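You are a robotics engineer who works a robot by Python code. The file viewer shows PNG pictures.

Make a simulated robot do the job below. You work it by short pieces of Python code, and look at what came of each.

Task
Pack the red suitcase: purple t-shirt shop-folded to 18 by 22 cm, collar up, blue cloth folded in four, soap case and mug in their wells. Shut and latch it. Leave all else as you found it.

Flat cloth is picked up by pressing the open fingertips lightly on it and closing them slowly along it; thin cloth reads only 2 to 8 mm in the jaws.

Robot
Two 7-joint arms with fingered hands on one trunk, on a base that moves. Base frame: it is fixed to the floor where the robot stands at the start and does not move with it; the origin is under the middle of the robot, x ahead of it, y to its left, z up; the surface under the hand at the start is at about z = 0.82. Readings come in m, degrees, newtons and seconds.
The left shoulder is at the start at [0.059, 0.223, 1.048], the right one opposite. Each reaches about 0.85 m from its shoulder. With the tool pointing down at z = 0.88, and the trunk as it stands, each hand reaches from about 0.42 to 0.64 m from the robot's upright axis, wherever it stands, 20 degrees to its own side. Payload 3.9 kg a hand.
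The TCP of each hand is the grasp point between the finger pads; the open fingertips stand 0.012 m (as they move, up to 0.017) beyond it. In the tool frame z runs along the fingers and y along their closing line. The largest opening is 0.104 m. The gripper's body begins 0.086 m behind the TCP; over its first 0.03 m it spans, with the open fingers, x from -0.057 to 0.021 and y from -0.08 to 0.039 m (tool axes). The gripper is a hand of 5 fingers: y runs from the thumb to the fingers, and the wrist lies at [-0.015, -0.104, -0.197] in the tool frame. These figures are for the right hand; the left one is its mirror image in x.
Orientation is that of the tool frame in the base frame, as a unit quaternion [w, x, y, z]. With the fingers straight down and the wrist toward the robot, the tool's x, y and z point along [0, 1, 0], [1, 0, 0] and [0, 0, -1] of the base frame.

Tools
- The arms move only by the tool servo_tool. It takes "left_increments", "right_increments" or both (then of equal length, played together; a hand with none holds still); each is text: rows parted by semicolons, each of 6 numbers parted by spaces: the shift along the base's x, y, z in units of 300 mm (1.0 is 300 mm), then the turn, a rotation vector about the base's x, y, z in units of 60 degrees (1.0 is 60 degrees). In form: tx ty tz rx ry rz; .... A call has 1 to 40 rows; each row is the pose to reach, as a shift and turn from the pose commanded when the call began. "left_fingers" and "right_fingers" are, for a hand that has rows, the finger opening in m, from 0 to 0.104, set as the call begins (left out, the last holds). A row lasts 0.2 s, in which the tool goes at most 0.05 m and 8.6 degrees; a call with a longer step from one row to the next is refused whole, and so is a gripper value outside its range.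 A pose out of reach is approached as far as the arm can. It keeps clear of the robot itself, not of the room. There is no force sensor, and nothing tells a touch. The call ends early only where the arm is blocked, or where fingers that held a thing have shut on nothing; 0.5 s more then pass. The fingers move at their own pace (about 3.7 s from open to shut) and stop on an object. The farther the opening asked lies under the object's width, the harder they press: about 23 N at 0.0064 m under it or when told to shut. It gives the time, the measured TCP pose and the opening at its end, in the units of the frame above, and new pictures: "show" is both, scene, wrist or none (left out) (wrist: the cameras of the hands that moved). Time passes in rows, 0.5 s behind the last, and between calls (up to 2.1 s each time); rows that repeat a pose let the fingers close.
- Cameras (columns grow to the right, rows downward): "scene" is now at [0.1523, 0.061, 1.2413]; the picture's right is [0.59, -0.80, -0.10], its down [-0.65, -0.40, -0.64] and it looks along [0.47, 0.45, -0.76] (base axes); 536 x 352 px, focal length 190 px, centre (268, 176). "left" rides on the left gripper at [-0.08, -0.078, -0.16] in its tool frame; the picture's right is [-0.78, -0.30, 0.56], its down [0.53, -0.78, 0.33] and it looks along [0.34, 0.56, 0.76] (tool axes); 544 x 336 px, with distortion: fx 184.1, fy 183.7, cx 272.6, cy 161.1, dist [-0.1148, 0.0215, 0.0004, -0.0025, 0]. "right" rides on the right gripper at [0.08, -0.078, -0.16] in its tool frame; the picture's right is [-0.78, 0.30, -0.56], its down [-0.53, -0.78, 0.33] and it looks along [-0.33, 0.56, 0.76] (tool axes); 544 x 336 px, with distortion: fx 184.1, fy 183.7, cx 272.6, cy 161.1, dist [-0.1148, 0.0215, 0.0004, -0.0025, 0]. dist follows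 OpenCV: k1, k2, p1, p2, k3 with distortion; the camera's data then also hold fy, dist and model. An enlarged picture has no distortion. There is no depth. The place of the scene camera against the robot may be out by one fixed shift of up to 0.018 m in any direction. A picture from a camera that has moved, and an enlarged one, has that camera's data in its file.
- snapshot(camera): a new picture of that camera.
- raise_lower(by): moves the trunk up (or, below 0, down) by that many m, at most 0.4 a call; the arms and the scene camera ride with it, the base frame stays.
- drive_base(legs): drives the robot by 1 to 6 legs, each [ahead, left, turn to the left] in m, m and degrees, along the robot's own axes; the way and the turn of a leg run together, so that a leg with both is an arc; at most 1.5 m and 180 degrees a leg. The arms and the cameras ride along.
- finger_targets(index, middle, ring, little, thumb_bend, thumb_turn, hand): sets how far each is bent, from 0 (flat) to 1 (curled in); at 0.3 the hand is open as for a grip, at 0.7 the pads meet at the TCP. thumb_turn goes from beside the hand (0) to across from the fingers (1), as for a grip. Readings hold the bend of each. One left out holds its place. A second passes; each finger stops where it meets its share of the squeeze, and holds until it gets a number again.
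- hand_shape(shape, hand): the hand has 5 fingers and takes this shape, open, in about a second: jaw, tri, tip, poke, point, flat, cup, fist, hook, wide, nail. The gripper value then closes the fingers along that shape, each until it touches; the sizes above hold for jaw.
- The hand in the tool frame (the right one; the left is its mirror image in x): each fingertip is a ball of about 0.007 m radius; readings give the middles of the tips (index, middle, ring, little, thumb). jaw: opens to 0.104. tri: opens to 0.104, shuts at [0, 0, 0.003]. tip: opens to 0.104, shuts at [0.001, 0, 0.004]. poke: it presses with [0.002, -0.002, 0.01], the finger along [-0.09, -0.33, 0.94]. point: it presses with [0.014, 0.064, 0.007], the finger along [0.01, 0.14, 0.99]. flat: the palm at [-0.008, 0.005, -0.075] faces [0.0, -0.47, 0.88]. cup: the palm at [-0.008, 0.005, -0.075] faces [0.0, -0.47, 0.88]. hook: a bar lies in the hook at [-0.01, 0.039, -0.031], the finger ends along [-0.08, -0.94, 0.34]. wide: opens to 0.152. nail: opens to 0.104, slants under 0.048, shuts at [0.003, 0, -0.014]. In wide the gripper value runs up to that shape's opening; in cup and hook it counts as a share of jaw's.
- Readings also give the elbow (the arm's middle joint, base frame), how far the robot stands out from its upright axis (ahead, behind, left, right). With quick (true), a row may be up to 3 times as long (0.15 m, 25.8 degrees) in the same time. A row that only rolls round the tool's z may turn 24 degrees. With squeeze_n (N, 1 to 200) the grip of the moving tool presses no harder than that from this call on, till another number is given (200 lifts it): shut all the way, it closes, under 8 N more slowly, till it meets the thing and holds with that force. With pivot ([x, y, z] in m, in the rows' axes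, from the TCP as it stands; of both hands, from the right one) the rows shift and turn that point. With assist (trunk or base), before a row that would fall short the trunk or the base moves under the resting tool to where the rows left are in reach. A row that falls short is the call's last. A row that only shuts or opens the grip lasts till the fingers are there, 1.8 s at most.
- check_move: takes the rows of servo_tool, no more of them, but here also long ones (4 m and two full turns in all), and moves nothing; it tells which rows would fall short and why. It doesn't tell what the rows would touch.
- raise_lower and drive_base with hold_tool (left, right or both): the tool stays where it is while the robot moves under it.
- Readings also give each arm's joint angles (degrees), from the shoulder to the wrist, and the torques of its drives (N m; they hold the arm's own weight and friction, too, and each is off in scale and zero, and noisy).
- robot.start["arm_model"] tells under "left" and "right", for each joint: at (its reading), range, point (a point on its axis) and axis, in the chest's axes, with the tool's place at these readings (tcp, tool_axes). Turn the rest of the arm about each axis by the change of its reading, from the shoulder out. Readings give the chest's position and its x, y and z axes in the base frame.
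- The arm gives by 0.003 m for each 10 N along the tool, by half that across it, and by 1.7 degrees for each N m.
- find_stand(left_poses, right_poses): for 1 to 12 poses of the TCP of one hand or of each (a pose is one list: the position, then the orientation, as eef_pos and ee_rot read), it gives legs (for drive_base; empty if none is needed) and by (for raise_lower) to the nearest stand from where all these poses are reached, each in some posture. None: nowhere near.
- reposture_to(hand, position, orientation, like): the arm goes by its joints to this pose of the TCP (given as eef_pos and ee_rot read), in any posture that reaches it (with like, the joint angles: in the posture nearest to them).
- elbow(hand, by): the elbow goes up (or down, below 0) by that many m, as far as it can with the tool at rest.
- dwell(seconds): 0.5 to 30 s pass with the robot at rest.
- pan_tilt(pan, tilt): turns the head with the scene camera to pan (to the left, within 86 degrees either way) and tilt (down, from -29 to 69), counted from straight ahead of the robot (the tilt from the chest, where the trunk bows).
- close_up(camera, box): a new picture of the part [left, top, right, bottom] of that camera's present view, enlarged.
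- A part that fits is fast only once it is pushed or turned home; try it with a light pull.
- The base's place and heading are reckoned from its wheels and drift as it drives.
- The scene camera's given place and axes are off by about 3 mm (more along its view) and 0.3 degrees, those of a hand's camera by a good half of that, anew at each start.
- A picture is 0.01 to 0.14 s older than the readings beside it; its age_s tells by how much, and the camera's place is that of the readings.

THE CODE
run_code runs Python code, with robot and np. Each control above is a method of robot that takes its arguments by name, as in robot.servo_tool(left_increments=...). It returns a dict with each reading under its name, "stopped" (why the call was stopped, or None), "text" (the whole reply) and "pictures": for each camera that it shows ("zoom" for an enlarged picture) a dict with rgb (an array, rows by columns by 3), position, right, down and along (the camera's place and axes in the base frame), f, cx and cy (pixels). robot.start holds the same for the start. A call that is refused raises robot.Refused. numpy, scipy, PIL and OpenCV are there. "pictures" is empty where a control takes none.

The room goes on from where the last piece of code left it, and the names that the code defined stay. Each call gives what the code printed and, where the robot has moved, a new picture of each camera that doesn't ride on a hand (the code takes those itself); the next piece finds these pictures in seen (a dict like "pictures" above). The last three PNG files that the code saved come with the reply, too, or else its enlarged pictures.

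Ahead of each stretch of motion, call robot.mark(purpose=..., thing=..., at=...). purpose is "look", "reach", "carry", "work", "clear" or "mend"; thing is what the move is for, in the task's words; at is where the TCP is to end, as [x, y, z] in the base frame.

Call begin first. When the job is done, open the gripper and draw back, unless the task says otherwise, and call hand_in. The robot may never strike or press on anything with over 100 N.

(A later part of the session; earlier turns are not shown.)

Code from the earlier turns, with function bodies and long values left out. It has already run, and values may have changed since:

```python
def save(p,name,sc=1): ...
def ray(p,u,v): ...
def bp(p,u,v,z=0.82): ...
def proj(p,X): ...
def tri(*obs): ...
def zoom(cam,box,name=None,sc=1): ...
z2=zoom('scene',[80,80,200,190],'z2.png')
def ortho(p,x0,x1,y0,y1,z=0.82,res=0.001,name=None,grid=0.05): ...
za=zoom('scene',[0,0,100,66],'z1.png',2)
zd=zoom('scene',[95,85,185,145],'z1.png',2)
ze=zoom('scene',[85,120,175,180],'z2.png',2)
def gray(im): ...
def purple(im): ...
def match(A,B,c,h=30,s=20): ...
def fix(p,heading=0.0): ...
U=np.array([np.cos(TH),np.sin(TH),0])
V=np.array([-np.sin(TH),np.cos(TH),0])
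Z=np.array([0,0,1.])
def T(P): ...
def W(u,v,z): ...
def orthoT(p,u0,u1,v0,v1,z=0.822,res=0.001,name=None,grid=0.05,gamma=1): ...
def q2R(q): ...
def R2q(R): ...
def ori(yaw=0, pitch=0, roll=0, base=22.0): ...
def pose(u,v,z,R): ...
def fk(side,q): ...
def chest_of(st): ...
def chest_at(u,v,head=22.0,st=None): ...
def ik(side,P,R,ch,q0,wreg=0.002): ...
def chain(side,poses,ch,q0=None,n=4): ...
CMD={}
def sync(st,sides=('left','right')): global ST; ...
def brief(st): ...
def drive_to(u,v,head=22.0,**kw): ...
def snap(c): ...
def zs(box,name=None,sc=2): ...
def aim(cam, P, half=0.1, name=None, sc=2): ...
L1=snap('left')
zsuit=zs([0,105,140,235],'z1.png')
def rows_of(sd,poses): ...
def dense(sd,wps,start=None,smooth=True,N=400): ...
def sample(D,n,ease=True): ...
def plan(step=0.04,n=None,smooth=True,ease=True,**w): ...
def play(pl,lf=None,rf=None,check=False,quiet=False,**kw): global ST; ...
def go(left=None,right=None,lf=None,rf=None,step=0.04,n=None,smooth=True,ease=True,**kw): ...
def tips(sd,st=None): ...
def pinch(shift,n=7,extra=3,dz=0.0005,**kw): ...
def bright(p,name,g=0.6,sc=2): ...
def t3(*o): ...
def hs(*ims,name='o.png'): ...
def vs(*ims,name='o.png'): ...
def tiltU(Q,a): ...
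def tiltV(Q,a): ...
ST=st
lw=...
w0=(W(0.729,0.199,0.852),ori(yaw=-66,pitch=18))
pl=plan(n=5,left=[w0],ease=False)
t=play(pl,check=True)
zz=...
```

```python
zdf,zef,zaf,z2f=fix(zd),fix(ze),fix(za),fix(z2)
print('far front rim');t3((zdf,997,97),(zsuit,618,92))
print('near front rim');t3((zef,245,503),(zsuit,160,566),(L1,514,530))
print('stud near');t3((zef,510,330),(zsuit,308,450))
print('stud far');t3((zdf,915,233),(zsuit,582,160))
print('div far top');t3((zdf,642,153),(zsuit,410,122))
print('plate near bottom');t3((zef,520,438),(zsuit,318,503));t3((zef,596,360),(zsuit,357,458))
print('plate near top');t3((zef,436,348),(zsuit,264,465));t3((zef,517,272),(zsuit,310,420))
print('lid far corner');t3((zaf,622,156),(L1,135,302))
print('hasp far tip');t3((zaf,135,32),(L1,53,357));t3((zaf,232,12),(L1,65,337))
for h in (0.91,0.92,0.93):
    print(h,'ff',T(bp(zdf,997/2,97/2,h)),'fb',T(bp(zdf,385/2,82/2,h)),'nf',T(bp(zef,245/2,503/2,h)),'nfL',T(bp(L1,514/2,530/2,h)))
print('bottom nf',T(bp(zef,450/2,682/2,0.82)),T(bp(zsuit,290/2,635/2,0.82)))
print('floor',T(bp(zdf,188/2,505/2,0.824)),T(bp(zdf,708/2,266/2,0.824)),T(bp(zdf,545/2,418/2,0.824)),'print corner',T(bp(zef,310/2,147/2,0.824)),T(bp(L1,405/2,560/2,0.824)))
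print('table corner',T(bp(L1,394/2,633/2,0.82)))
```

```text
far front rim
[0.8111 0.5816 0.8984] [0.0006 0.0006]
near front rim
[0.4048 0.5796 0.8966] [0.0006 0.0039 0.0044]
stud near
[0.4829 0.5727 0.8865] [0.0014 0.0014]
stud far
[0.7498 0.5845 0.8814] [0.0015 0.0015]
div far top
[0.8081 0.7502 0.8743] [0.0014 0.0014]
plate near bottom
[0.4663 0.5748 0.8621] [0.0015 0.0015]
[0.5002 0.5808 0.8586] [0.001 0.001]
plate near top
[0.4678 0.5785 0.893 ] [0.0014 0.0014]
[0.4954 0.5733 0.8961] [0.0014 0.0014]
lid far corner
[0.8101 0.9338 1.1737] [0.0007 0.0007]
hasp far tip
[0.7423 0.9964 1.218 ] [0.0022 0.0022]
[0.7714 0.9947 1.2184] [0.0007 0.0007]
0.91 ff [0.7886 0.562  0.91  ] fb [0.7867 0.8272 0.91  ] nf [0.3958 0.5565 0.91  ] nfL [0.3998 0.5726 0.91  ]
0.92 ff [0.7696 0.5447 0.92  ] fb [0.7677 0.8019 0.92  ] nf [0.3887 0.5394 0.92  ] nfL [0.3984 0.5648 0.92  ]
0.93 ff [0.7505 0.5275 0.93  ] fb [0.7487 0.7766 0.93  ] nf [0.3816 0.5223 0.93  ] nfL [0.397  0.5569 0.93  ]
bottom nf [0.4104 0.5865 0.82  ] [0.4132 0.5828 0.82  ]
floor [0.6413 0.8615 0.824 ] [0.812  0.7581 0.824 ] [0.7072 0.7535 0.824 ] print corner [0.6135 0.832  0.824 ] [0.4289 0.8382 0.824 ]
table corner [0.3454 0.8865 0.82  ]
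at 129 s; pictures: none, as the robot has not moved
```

```python
def seg_pts(a,b,n=8): return [a+(b-a)*t for t in np.linspace(0,1,n)]
def lid_dist(Pt,ang=103.5):
    # distance of a table-frame point from the lid slab (with hasps), hinge v=.868 z=.898
    a=np.radians(ang);e=np.array([-np.cos(a),np.sin(a)]);n_=np.array([np.sin(a),np.cos(a)])
    d=np.array([Pt[1]-0.868,Pt[2]-0.898]);x=d@e;y=d@n_
    return np.linalg.norm([max(0.40-Pt[0],0,Pt[0]-0.815),max(-x,0,x-0.29),max(-y,0,y-0.03)])
def box_dist(Pt,lo,hi): return np.linalg.norm(np.maximum(np.maximum(np.array(lo)-Pt,0),Pt-np.array(hi)))
def chain2(side,poses,ch,q0=None,ang=103.5):
    q=np.array(q0 if q0 is not None else ST[side+'_joint angles'])
    for P,R in poses:
        q,e,a,pts=ik(side,P,R,ch,q)
        ps=[T(p) for p in seg_pts(pts[1],pts[3])+seg_pts(pts[3],pts[5])]
        print(side,T(P).round(3),'q',q.round(0),'err %.3f %.1f'%(e,a),'elbow',T(pts[3]).round(2),'lid %.2f case %.2f table %.2f'%(min(lid_dist(p,ang) for p in ps),min(box_dist(p,[0.4,0.578,0.8],[0.815,0.868,0.898]) for p in ps),min(box_dist(p,[0.35,-0.9,0.79],[0.95,0.887,0.82]) for p in ps)))
    return q
ch=chest_of(ST)
q=chain2('left',[(W(0.67,0.04,0.833),ori(yaw=-88)),(W(0.67,0.10,0.95),ori(yaw=-88,pitch=-5)),(W(0.66,0.18,1.07),ori(yaw=-80,pitch=-10)),(W(0.56,0.25,1.15),ori(yaw=-30,pitch=-10)),(W(0.52,0.35,1.16),ori(yaw=20,pitch=-10))],ch)
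for ur,vr,dz in ((0.11,0.3,0),(0.05,0.35,0),(0.05,0.35,0.08)):
    print(ur,vr,dz);c,A=chest_at(ur,vr);ch2=(c+dz*Z-U*dz*0.2,A)
    chain2('left',[(W(0.46,0.72,1.16),ori(yaw=20,pitch=-10)),(W(0.52,0.76,1.16),ori(yaw=60,pitch=-10)),(W(0.52,0.80,1.14),ori(yaw=90,pitch=-10)),(W(0.52,0.82,1.06),ori(yaw=90,pitch=0)),(W(0.52,0.72,0.94),ori(yaw=90,pitch=0)),(W(0.52,0.65,0.85),ori(yaw=90,pitch=-10))],ch2,q)
```

```text
left [0.67  0.04  0.833] q [ 79.  23. -95.  58. 120. -55. -66.] err 0.000 0.0 elbow [0.44 0.3  1.11] lid 0.60 case 0.35 table 0.21
left [0.67 0.1  0.95] q [ 93.  31. -95.  66. 120. -67. -59.] err 0.000 0.0 elbow [0.43 0.35 1.18] lid 0.57 case 0.36 table 0.34
left [0.66 0.18 1.07] q [106.  39. -95.  69. 120. -80. -50.] err 0.000 0.0 elbow [0.39 0.39 1.24] lid 0.55 case 0.39 table 0.40
left [0.56 0.25 1.15] q [122.  62. -95. 102. 103. -81.  12.] err 0.000 0.0 elbow [0.28 0.48 1.26] lid 0.48 case 0.40 table 0.42
left [0.52 0.35 1.16] q [129.  73. -96. 109.  87. -98.  54.] err 0.000 0.0 elbow [0.23 0.5  1.25] lid 0.47 case 0.40 table 0.42
0.11 0.3 0
left [0.46 0.72 1.16] q [ 133.   84.  -94.  114.   88. -104.   47.] err 0.000 0.0 elbow [0.17 0.84 1.21] lid 0.22 case 0.39 table 0.42
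left [0.52 0.76 1.16] q [ 129.   73.  -99.  100.   77. -111.   78.] err 0.000 0.0 elbow [0.22 0.83 1.24] lid 0.20 case 0.38 table 0.42
left [0.52 0.8  1.14] q [ 139.   69. -119.   93.   79. -113.  102.] err 0.000 0.0 elbow [0.23 0.82 1.27] lid 0.20 case 0.39 table 0.42
left [0.52 0.82 1.06] q [ 133.   73. -125.  101.   67. -107.  110.] err 0.000 0.0 elbow [0.22 0.83 1.24] lid 0.18 case 0.35 table 0.42
left [0.52 0.72 0.94] q [ 115.   63. -127.  111.   69.  -98.  137.] err 0.000 0.0 elbow [0.29 0.8  1.23] lid 0.18 case 0.24 table 0.32
left [0.52 0.65 0.85] q [ 102.   56. -125.  109.   70.  -85.  147.] err 0.000 0.0 elbow [0.33 0.78 1.2 ] lid 0.17 case 0.16 table 0.24
0.05 0.35 0
left [0.46 0.72 1.16] q [129.  72. -97. 109.  87. -98.  54.] err 0.000 0.0 elbow [0.17 0.88 1.25] lid 0.22 case 0.42 table 0.45
left [0.52 0.76 1.16] q [ 126.   60. -102.   92.   79. -107.   84.] err 0.000 0.0 elbow [0.22 0.85 1.28] lid 0.21 case 0.41 table 0.45
left [0.52 0.8  1.14] q [ 126.   58. -107.   84.   80. -113.  107.] err 0.000 0.0 elbow [0.23 0.84 1.28] lid 0.20 case 0.41 table 0.45
left [0.52 0.82 1.06] q [ 119.   61. -113.   92.   70. -107.  114.] err 0.000 0.0 elbow [0.23 0.85 1.25] lid 0.17 case 0.36 table 0.43
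left [0.52 0.72 0.94] q [ 104.   51. -114.   99.   70. -102.  137.] err 0.000 0.0 elbow [0.29 0.81 1.22] lid 0.17 case 0.24 table 0.32
left [0.52 0.65 0.85] q [  93.   45. -112.   96.   72.  -90.  145.] err 0.000 0.0 elbow [0.31 0.79 1.17] lid 0.17 case 0.16 table 0.24
0.05 0.35 0.08
left [0.46 0.72 1.16] q [ 121.   75. -102.  113.   81.  -87.   57.] err 0.000 0.0 elbow [0.15 0.88 1.31] lid 0.25 case 0.46 table 0.52
left [0.52 0.76 1.16] q [ 118.   62. -105.   95.   76.  -98.   89.] err 0.000 0.0 elbow [0.21 0.85 1.33] lid 0.23 case 0.46 table 0.52
left [0.52 0.8  1.14] q [ 116.   59. -107.   86.   76. -105.  111.] err 0.000 0.0 elbow [0.22 0.84 1.33] lid 0.22 case 0.44 table 0.52
left [0.52 0.82 1.06] q [ 108.   59. -113.   90.   66.  -99.  119.] err 0.000 0.0 elbow [0.23 0.84 1.3 ] lid 0.19 case 0.36 table 0.44
left [0.52 0.72 0.94] q [  93.   47. -114.   91.   65.  -94.  139.] err 0.000 0.0 elbow [0.29 0.8  1.26] lid 0.19 case 0.24 table 0.32
left [0.52 0.65 0.85] q [  82.   40. -111.   85.   67.  -83.  144.] err 0.000 0.0 elbow [0.31 0.77 1.21] lid 0.19 case 0.16 table 0.24
at 129 s; pictures: none, as the robot has not moved
```

```python
Q=ori(yaw=-89)
st=go([(W(0.671,0.043,0.88),Q),(W(0.670,0.040,0.8335),Q)],step=0.02)
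print(tips('left'))
zl=aim('left',W(0.67,0.04,0.83),0.1);bright(zl,'z1.png',0.6)
st=pinch({'left':V*0.014},n=6,extra=3,dz=0.0005)
print(tips('left'))
zl=aim('left',W(0.67,0.05,0.83),0.1);bright(zl,'z2.png',0.6)
zz=aim('scene',W(0.66,0.11,0.83),0.2);bright(zz,'z3.png',0.7)
```

```text
t 130.9 stopped None base [0.1132, 0.0209, 21.9] T [ 0.1128 -0.023 ] chest [ 0.0932 -0.0238  1.1779]
  left [0.6708 0.0398 0.8375] err [ 0.7622 -0.1718  4.    ] ang 0.5 w 0.0346 elbow [0.44 0.31 1.11] q [80.2, 22.4, -95.3, 58.4, 119.8, -56.0, -66.2]
  right [ 0.5191 -0.2203  1.0294] err [-0.6706 -0.5919  1.3   ] ang 0.2 w 0.0336 elbow [ 0.3  -0.53  1.2 ] q [100.7, 63.0, -88.4, 132.7, -113.4, 75.7, -116.8]
[[0.666  0.0155 0.8326]
 [0.6818 0.0154 0.834 ]
 [0.6978 0.0156 0.837 ]
 [0.7137 0.0134 0.8509]
 [0.6699 0.0646 0.8346]]
t 133.2 stopped None base [0.1132, 0.0208, 21.9] T [ 0.1127 -0.0231] chest [ 0.0933 -0.024   1.1778]
  left [0.6711 0.0524 0.8383] err [ 1.103  -1.5828  4.3   ] ang 0.3 w 0.0 elbow [0.43 0.31 1.11] q [79.9, 24.0, -94.5, 58.9, 119.9, -56.8, -67.4]
  right [ 0.5194 -0.2204  1.0291] err [-0.2997 -0.7417  1.    ] ang 0.0 w 0.0336 elbow [ 0.3  -0.53  1.2 ] q [100.7, 63.0, -88.4, 132.6, -113.4, 75.7, -116.8]
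[[0.6655 0.049  0.8343]
 [0.684  0.0497 0.834 ]
 [0.6991 0.0531 0.8378]
 [0.7133 0.0518 0.8505]
 [0.6716 0.0631 0.8339]]
at 133 s; pictures: scene, z1.png, z2.png, z3.png
```

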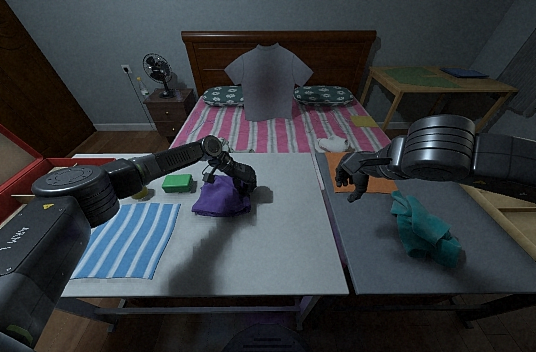

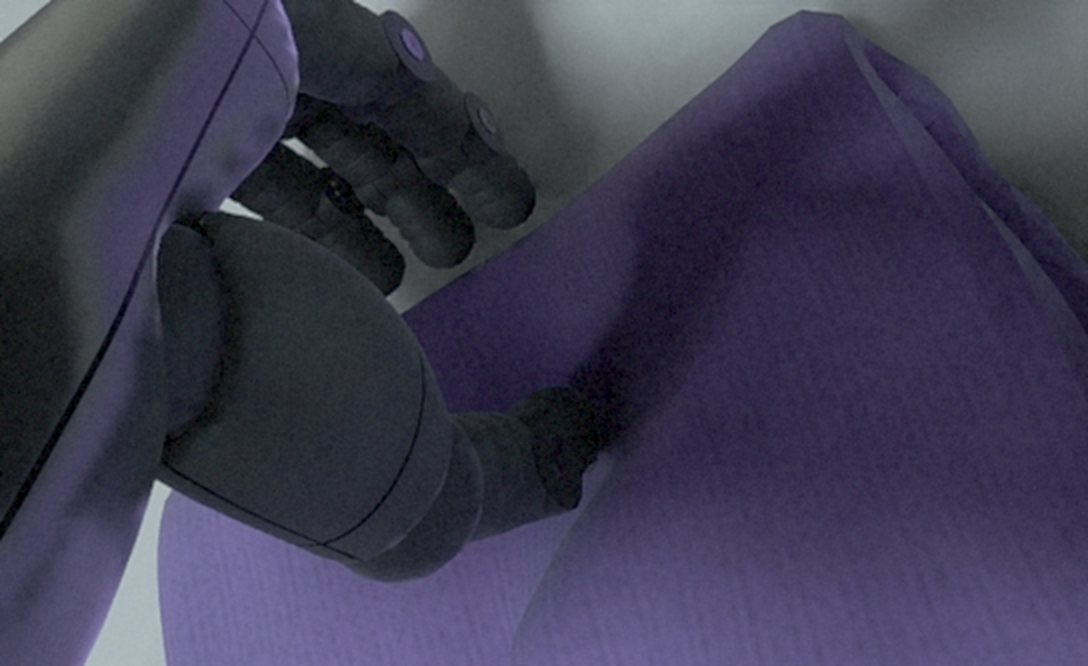

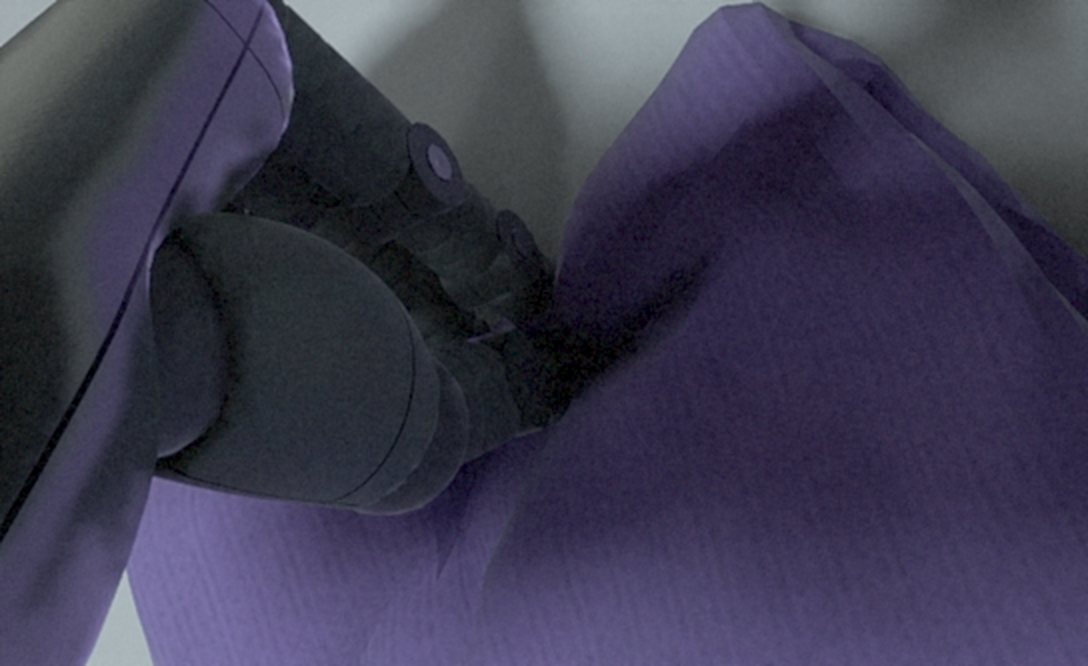

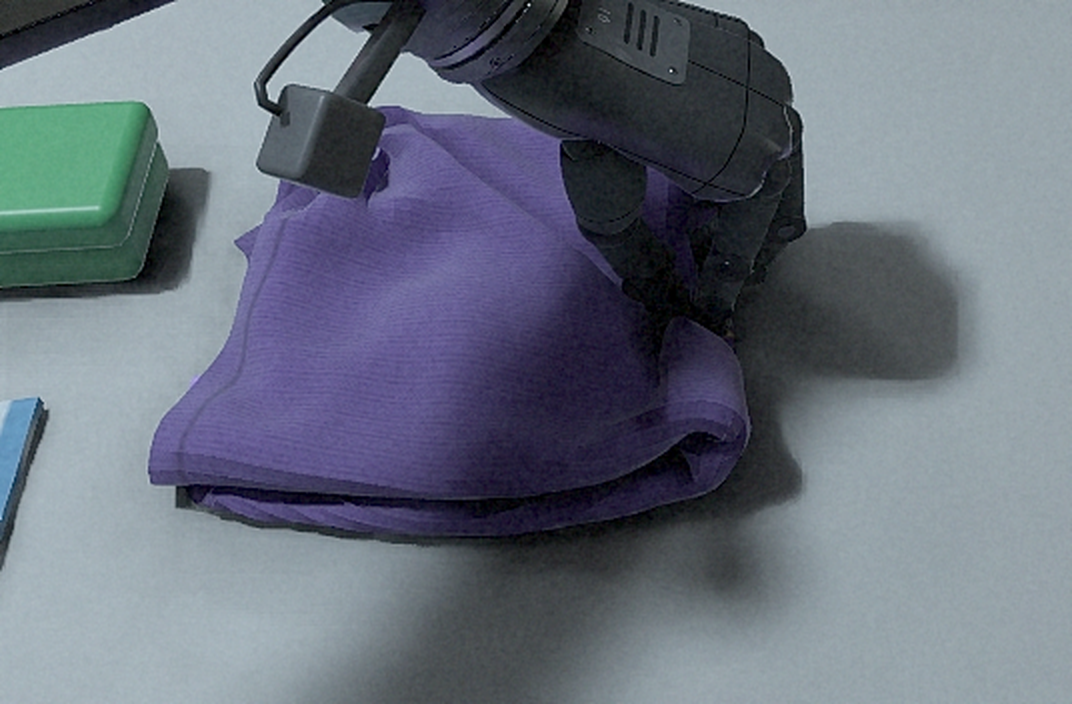

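```python
robot.mark(purpose='carry',thing='purple t-shirt, to its well',at=list(map(float,W(0.522,0.65,0.85))))
st=go([(W(0.67,0.062,0.865),Q),(W(0.67,0.095,0.94),ori(yaw=-89,pitch=-4))],step=0.022)
zz=aim('scene',W(0.66,0.12,0.87),0.2);bright(zz,'z3.png',0.6)
bright(snap('left'),'l.png')
zr=aim('right',W(0.66,0.1,0.88),0.2);bright(zr,'z2.png',0.6)
```

```text
t 135.0 stopped None base [0.1132, 0.0208, 21.9] T [ 0.1127 -0.0231] chest [ 0.0941 -0.0234  1.1781]
  left [0.6711 0.0957 0.9412] err [1.1043 0.6659 1.2   ] ang 0.3 w 0.0 elbow [0.43 0.35 1.17] q [91.1, 30.4, -94.2, 66.1, 119.5, -66.5, -60.3]
  right [ 0.5198 -0.2199  1.0291] err [ 0.0178 -0.2229  1.    ] ang 0.0 w 0.0336 elbow [ 0.3  -0.53  1.2 ] q [100.7, 63.1, -88.4, 132.7, -113.5, 75.7, -116.8]
at 135 s; pictures: scene, z3.png, l.png, z2.png
```

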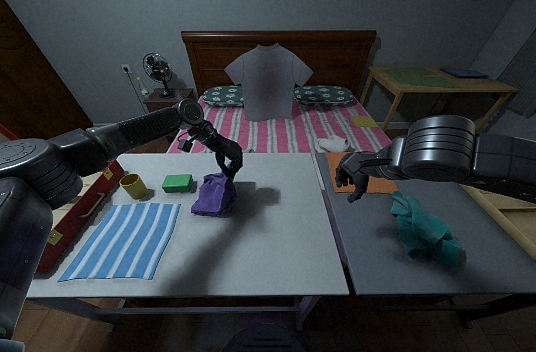

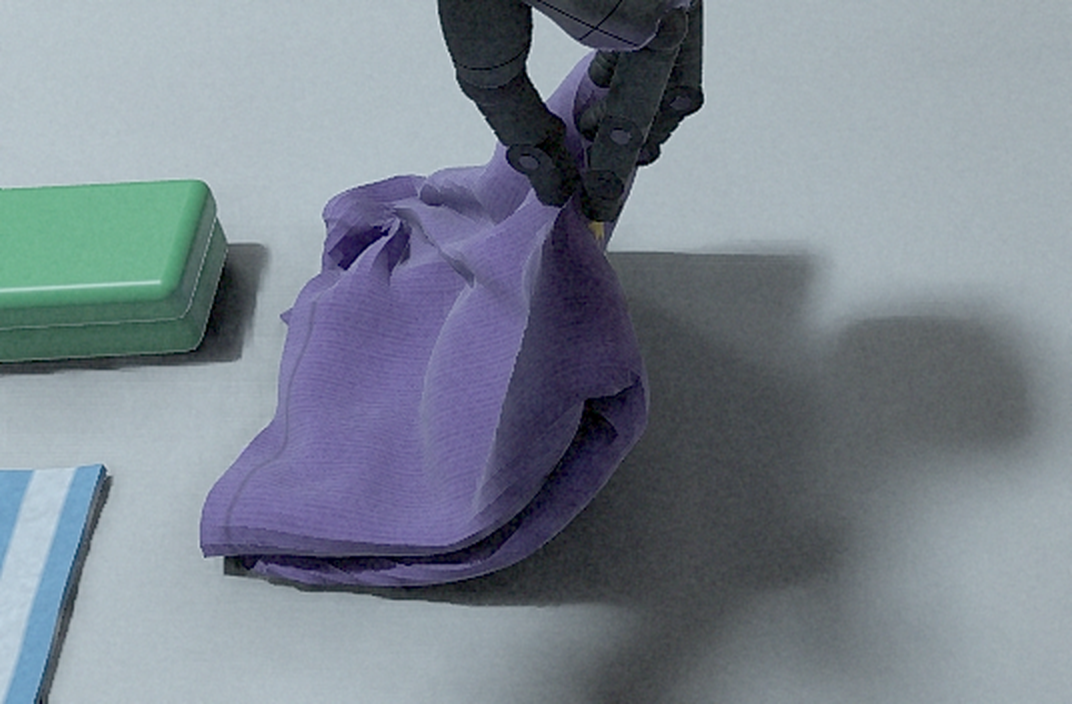

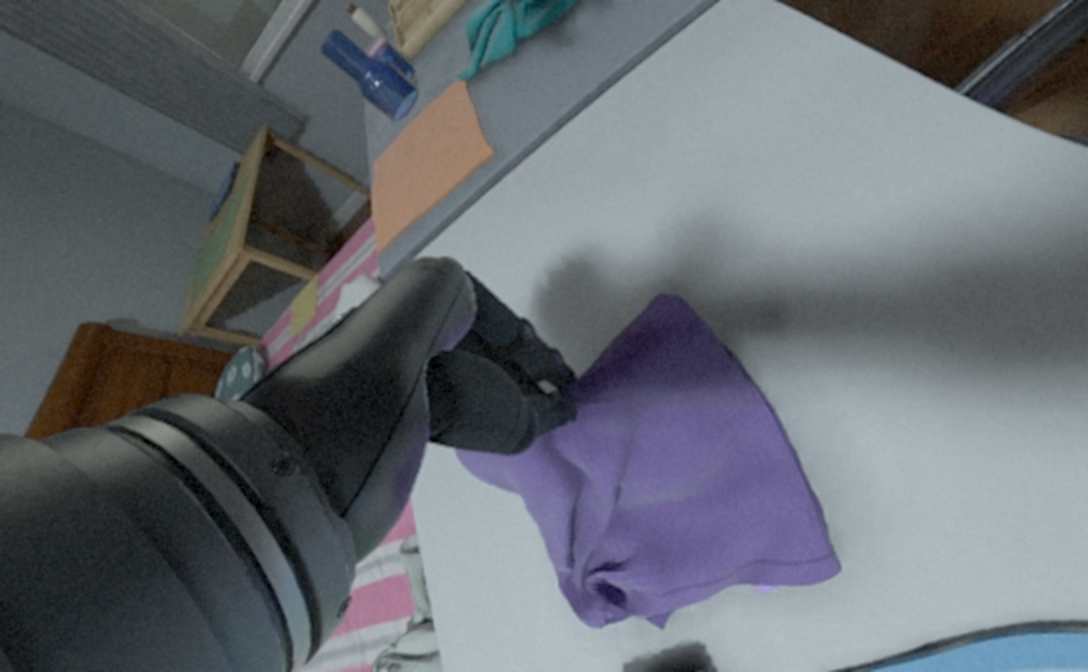

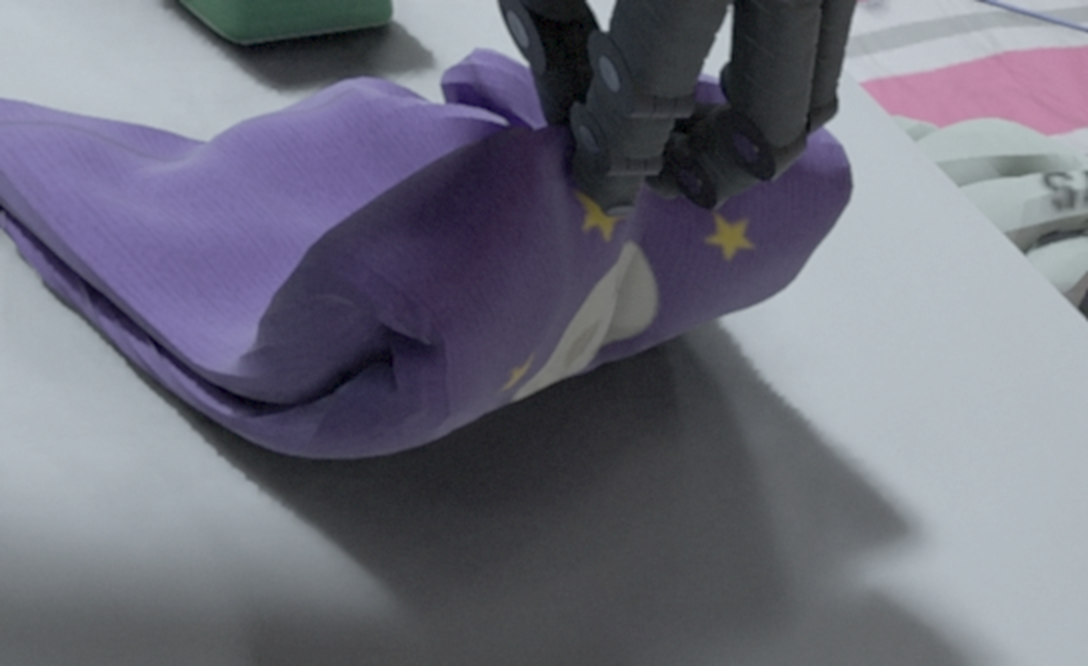

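```python
st=go([(W(0.668,0.145,1.01),ori(yaw=-88,pitch=-7)),(W(0.655,0.18,1.085),ori(yaw=-84,pitch=-10))],step=0.022)
zz=aim('scene',W(0.655,0.18,0.97),0.22);bright(zz,'z3.png',0.6)
bright(snap('left'),'l.png')
zr=aim('right',W(0.655,0.18,0.97),0.25);bright(zr,'z2.png',0.6)
```

```text
t 137.1 stopped None base [0.1132, 0.0208, 21.9] T [ 0.1127 -0.0231] chest [ 0.0938 -0.023   1.1785]
  left [0.6563 0.1805 1.0868] err [1.3012 0.4877 1.8   ] ang 0.2 w 0.0 elbow [0.4  0.39 1.25] q [107.2, 37.8, -93.8, 67.9, 120.3, -83.1, -53.0]
  right [ 0.5197 -0.2196  1.0291] err [-0.0553  0.1302  1.    ] ang 0.1 w 0.0336 elbow [ 0.3  -0.53  1.2 ] q [100.6, 63.0, -88.5, 132.7, -113.6, 75.6, -116.8]
at 139 s; pictures: scene, z3.png, l.png, z2.png
```

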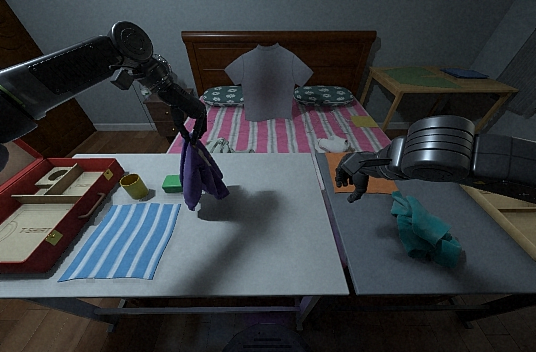

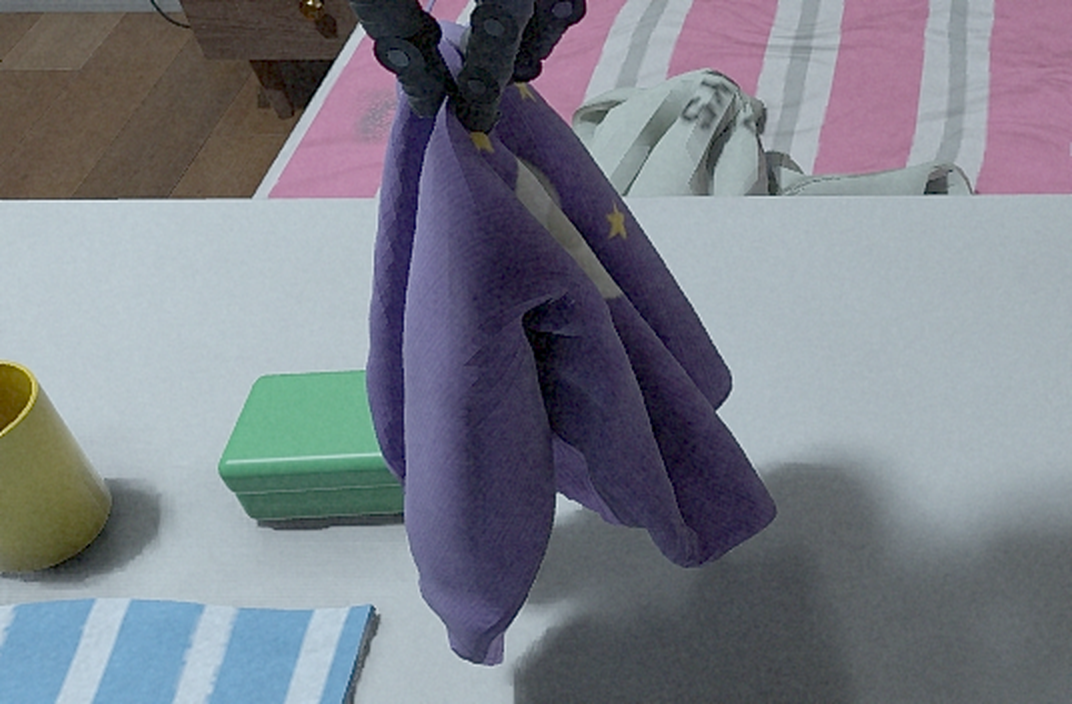

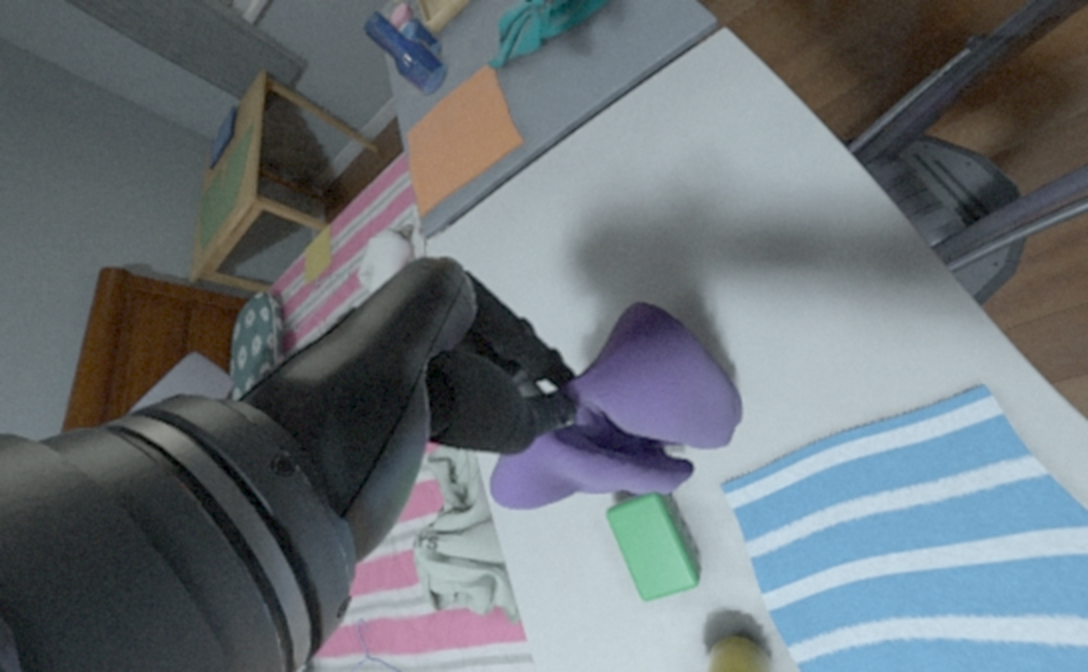

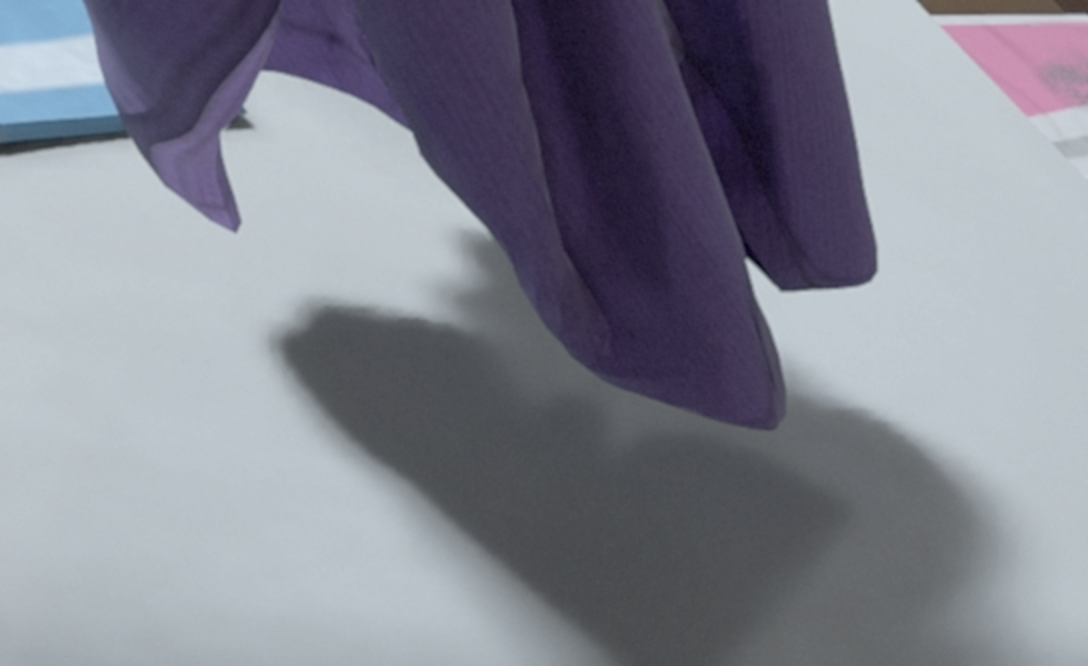

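```python
st=robot.raise_lower(by=0.08);sync(st);brief(st)
P=T(CMD['left'][0])
lw=[(W(0.61,0.20,1.17),ori(yaw=-45,pitch=-10)),(W(0.57,0.22,1.172),ori(yaw=0,pitch=-10))]
t=go(lw,None,step=0.032,check=True)
if 'every row' in t:
    st=go(lw,None,step=0.032)
    st=drive_to(0.05,0.37,head=21.9);brief(st)
    st=robot.pan_tilt(pan=35,tilt=45);sync(st)
    bright(snap('left'),'l.png');bright(snap('right'),'r.png');bright(snap('scene'),'s.png',0.7,2.5)
```

```text
t 140.9 stopped None base [0.1132, 0.0209, 21.9] T [ 0.1128 -0.023 ] chest [ 0.0847 -0.0232  1.2593]
  left [0.6561 0.1802 1.1657] err [0. 0. 0.] ang 0.0 w 0.0 elbow [0.41 0.35 1.24] q [83.1, 30.4, -49.7, 65.0, 89.6, -103.0, -49.3]
  right [ 0.5199 -0.22    1.1085] err [0. 0. 0.] ang 0.0 w 0.0336 elbow [ 0.3  -0.52  1.23] q [77.4, 59.9, -64.9, 130.9, -117.2, 84.8, -122.5]
every row is in reach
t 144.7 stopped None base [0.1132, 0.0208, 21.9] T [ 0.1127 -0.0231] chest [ 0.0836 -0.0228  1.2603]
  left [0.5696 0.2209 1.1725] err [-0.3718  0.8985  0.5   ] ang 0.1 w 0.0 elbow [0.34 0.44 1.23] q [79.6, 50.9, -52.1, 109.0, 70.4, -103.5, 48.2]
  right [ 0.5198 -0.2195  1.1091] err [-0.0356  0.4458  0.6   ] ang 0.0 w 0.0336 elbow [ 0.3  -0.52  1.23] q [77.3, 59.9, -65.0, 130.7, -117.3, 84.6, -122.6]
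t 147.9 stopped None base [-0.0965, 0.3566, 21.6] T [0.0441 0.3668] chest [0.0202 0.3651 1.2601]
  left [0.5072 0.607  1.1722] err [0. 0. 0.] ang 0.0 w 0.0 elbow [0.28 0.83 1.23] q [79.6, 50.9, -52.1, 109.0, 70.4, -103.5, 48.2]
  right [0.4557 0.1668 1.1094] err [0. 0. 0.] ang 0.0 w 0.0336 elbow [ 0.23 -0.13  1.23] q [77.4, 59.9, -65.0, 130.7, -117.3, 84.7, -122.5]
at 151 s; pictures: scene, l.png, r.png, s.png
```

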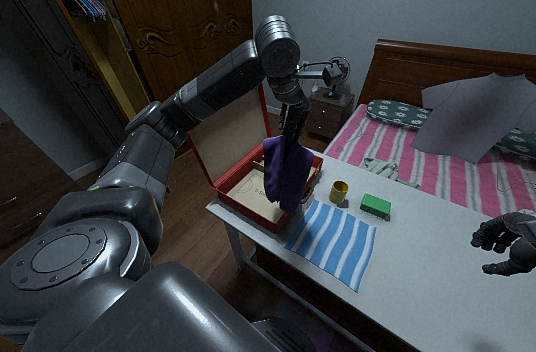

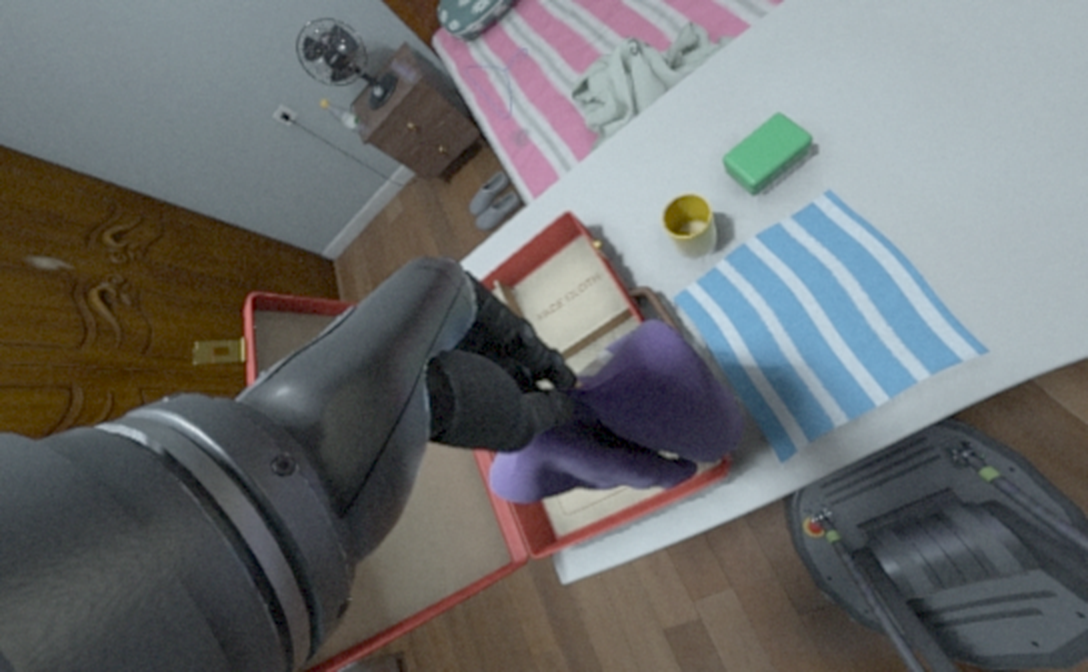

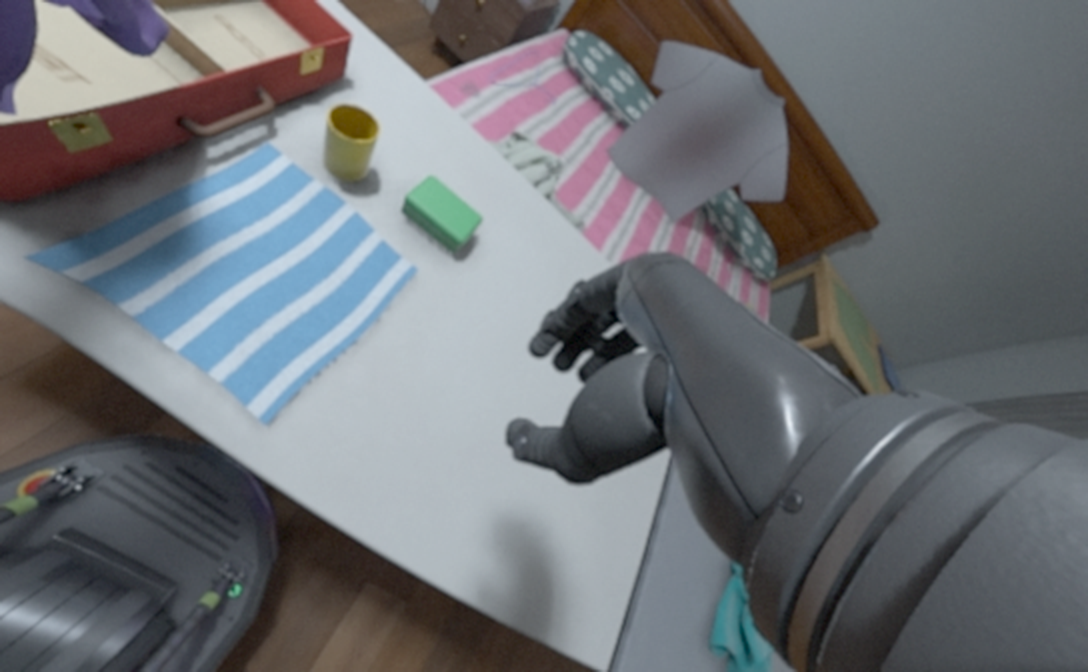

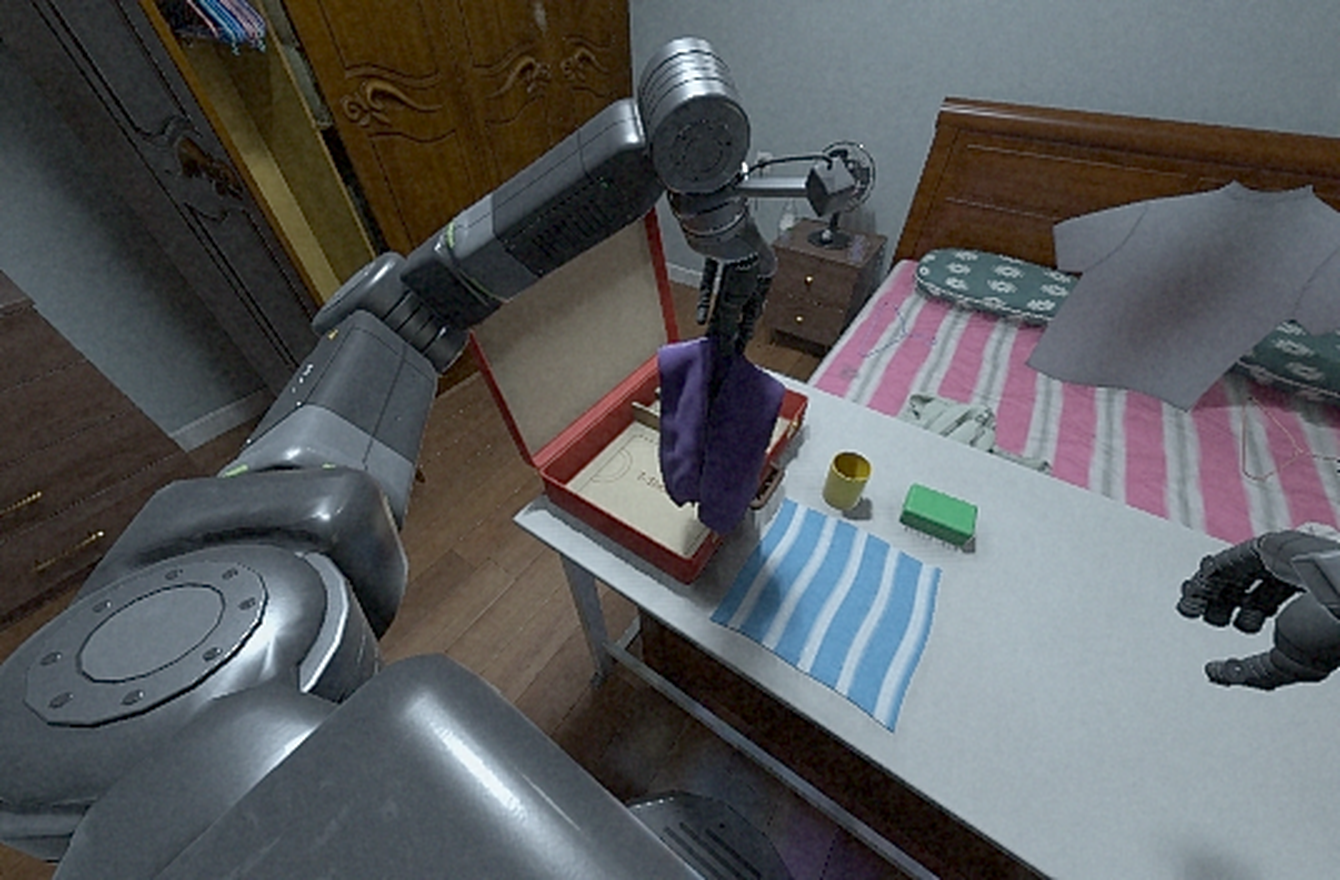

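```python
zz=aim('scene',W(0.55,0.68,0.95),0.36);bright(zz,'z1.png',0.6)
L3=snap('left');R3=snap('right');S3=zz
zl=aim('left',W(0.6,0.7,0.88),0.4)
hs(orthoT(zz,0.33,0.9,0.25,0.95,z=0.898,res=0.001,grid=0.05,gamma=0.6),orthoT(zl,0.33,0.9,0.25,0.95,z=0.898,res=0.001,grid=0.05,gamma=0.6))
hs(orthoT(zz,0.33,0.9,0.25,0.95,z=0.823,res=0.001,grid=0.05,gamma=0.6),orthoT(zl,0.33,0.9,0.25,0.95,z=0.823,res=0.001,grid=0.05,gamma=0.6),name='o2.png')
```

```text
at 151 s; pictures: z1.png, o.png, o2.png
```

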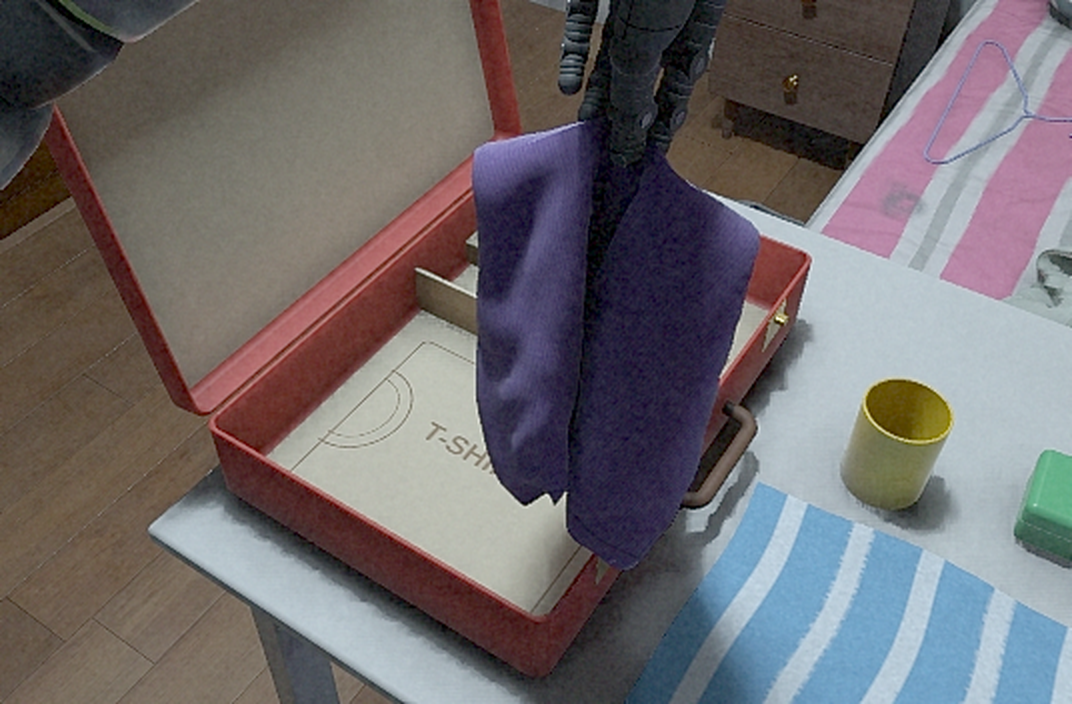

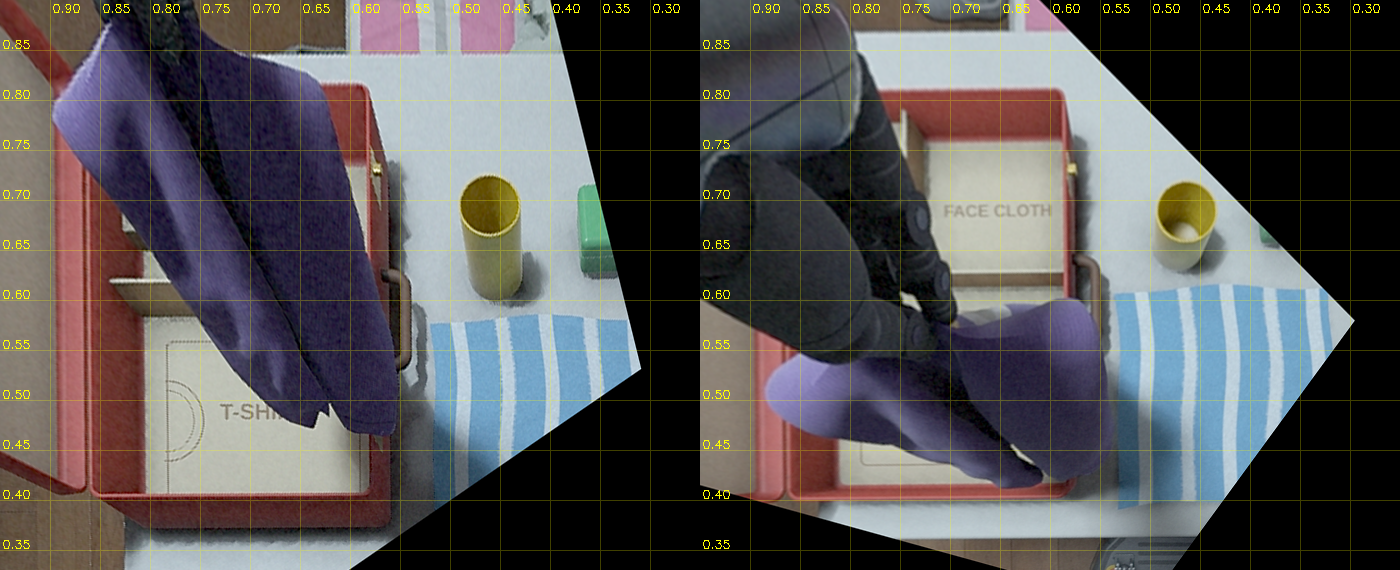

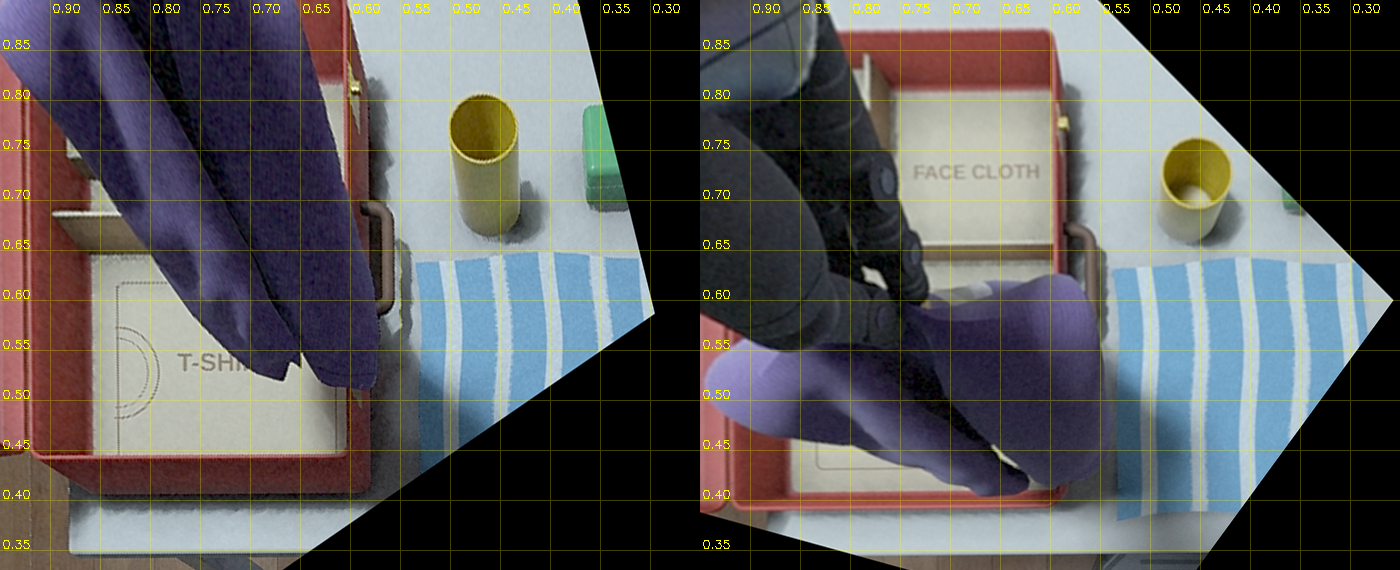

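```python
lw=[(W(0.515,0.68,1.172),ori(yaw=45,pitch=-10)),(W(0.522,0.755,1.165),ori(yaw=85,pitch=-8)),(W(0.523,0.785,1.135),ori(yaw=90,pitch=-5))]
chain2('left',lw+[(W(0.523,0.825,1.07),ori(yaw=90,pitch=0)),(W(0.523,0.71,0.965),ori(yaw=90,pitch=0)),(W(0.523,0.64,0.858),ori(yaw=90,pitch=-12))],chest_of(ST))
t=go(lw,None,step=0.032,check=True)
if 'every row' in t:
    st=go(lw,None,step=0.032)
    zz=aim('scene',W(0.53,0.76,0.97),0.3);bright(zz,'z1.png',0.6)
    bright(snap('left'),'l.png');zr=aim('right',W(0.55,0.72,0.9),0.3);bright(zr,'z2.png',0.6)
```

```text
left [0.515 0.68  1.172] q [  88.   55.  -65.  104.   66. -113.   83.] err 0.000 0.0 elbow [0.26 0.84 1.26] lid 0.18 case 0.39 table 0.45
left [0.522 0.755 1.165] q [ 109.   56.  -96.   93.   75. -113.  115.] err 0.000 0.0 elbow [0.25 0.84 1.32] lid 0.22 case 0.45 table 0.51
left [0.523 0.785 1.135] q [ 106.   58.  -99.   91.   71. -111.  117.] err 0.000 0.0 elbow [0.25 0.85 1.31] lid 0.21 case 0.43 table 0.50
left [0.523 0.825 1.07 ] q [ 101.   60. -103.   92.   63. -104.  118.] err 0.000 0.0 elbow [0.24 0.86 1.29] lid 0.18 case 0.37 table 0.45
left [0.523 0.71  0.965] q [  88.   47. -105.   94.   63. -102.  139.] err 0.000 0.0 elbow [0.3  0.81 1.25] lid 0.18 case 0.26 table 0.34
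left [0.523 0.64  0.858] q [  76.   40. -103.   87.   64.  -87.  144.] err 0.000 0.0 elbow [0.31 0.78 1.19] lid 0.18 case 0.17 table 0.25
every row is in reach
t 156.0 stopped None base [-0.0965, 0.3566, 21.6] T [0.0441 0.3668] chest [0.0204 0.3646 1.2603]
  left [0.5225 0.7852 1.1353] err [-0.4953  0.2448  0.3   ] ang 0.3 w 0.0 elbow [0.24 0.85 1.33] q [113.9, 56.5, -109.2, 92.0, 75.3, -107.8, 119.4]
  right [0.4559 0.1662 1.1092] err [-0.0356  0.4458  0.1   ] ang 0.0 w 0.0336 elbow [ 0.23 -0.13  1.23] q [77.3, 59.9, -65.0, 130.7, -117.3, 84.6, -122.5]
at 157 s; pictures: scene, z1.png, l.png, z2.png
```

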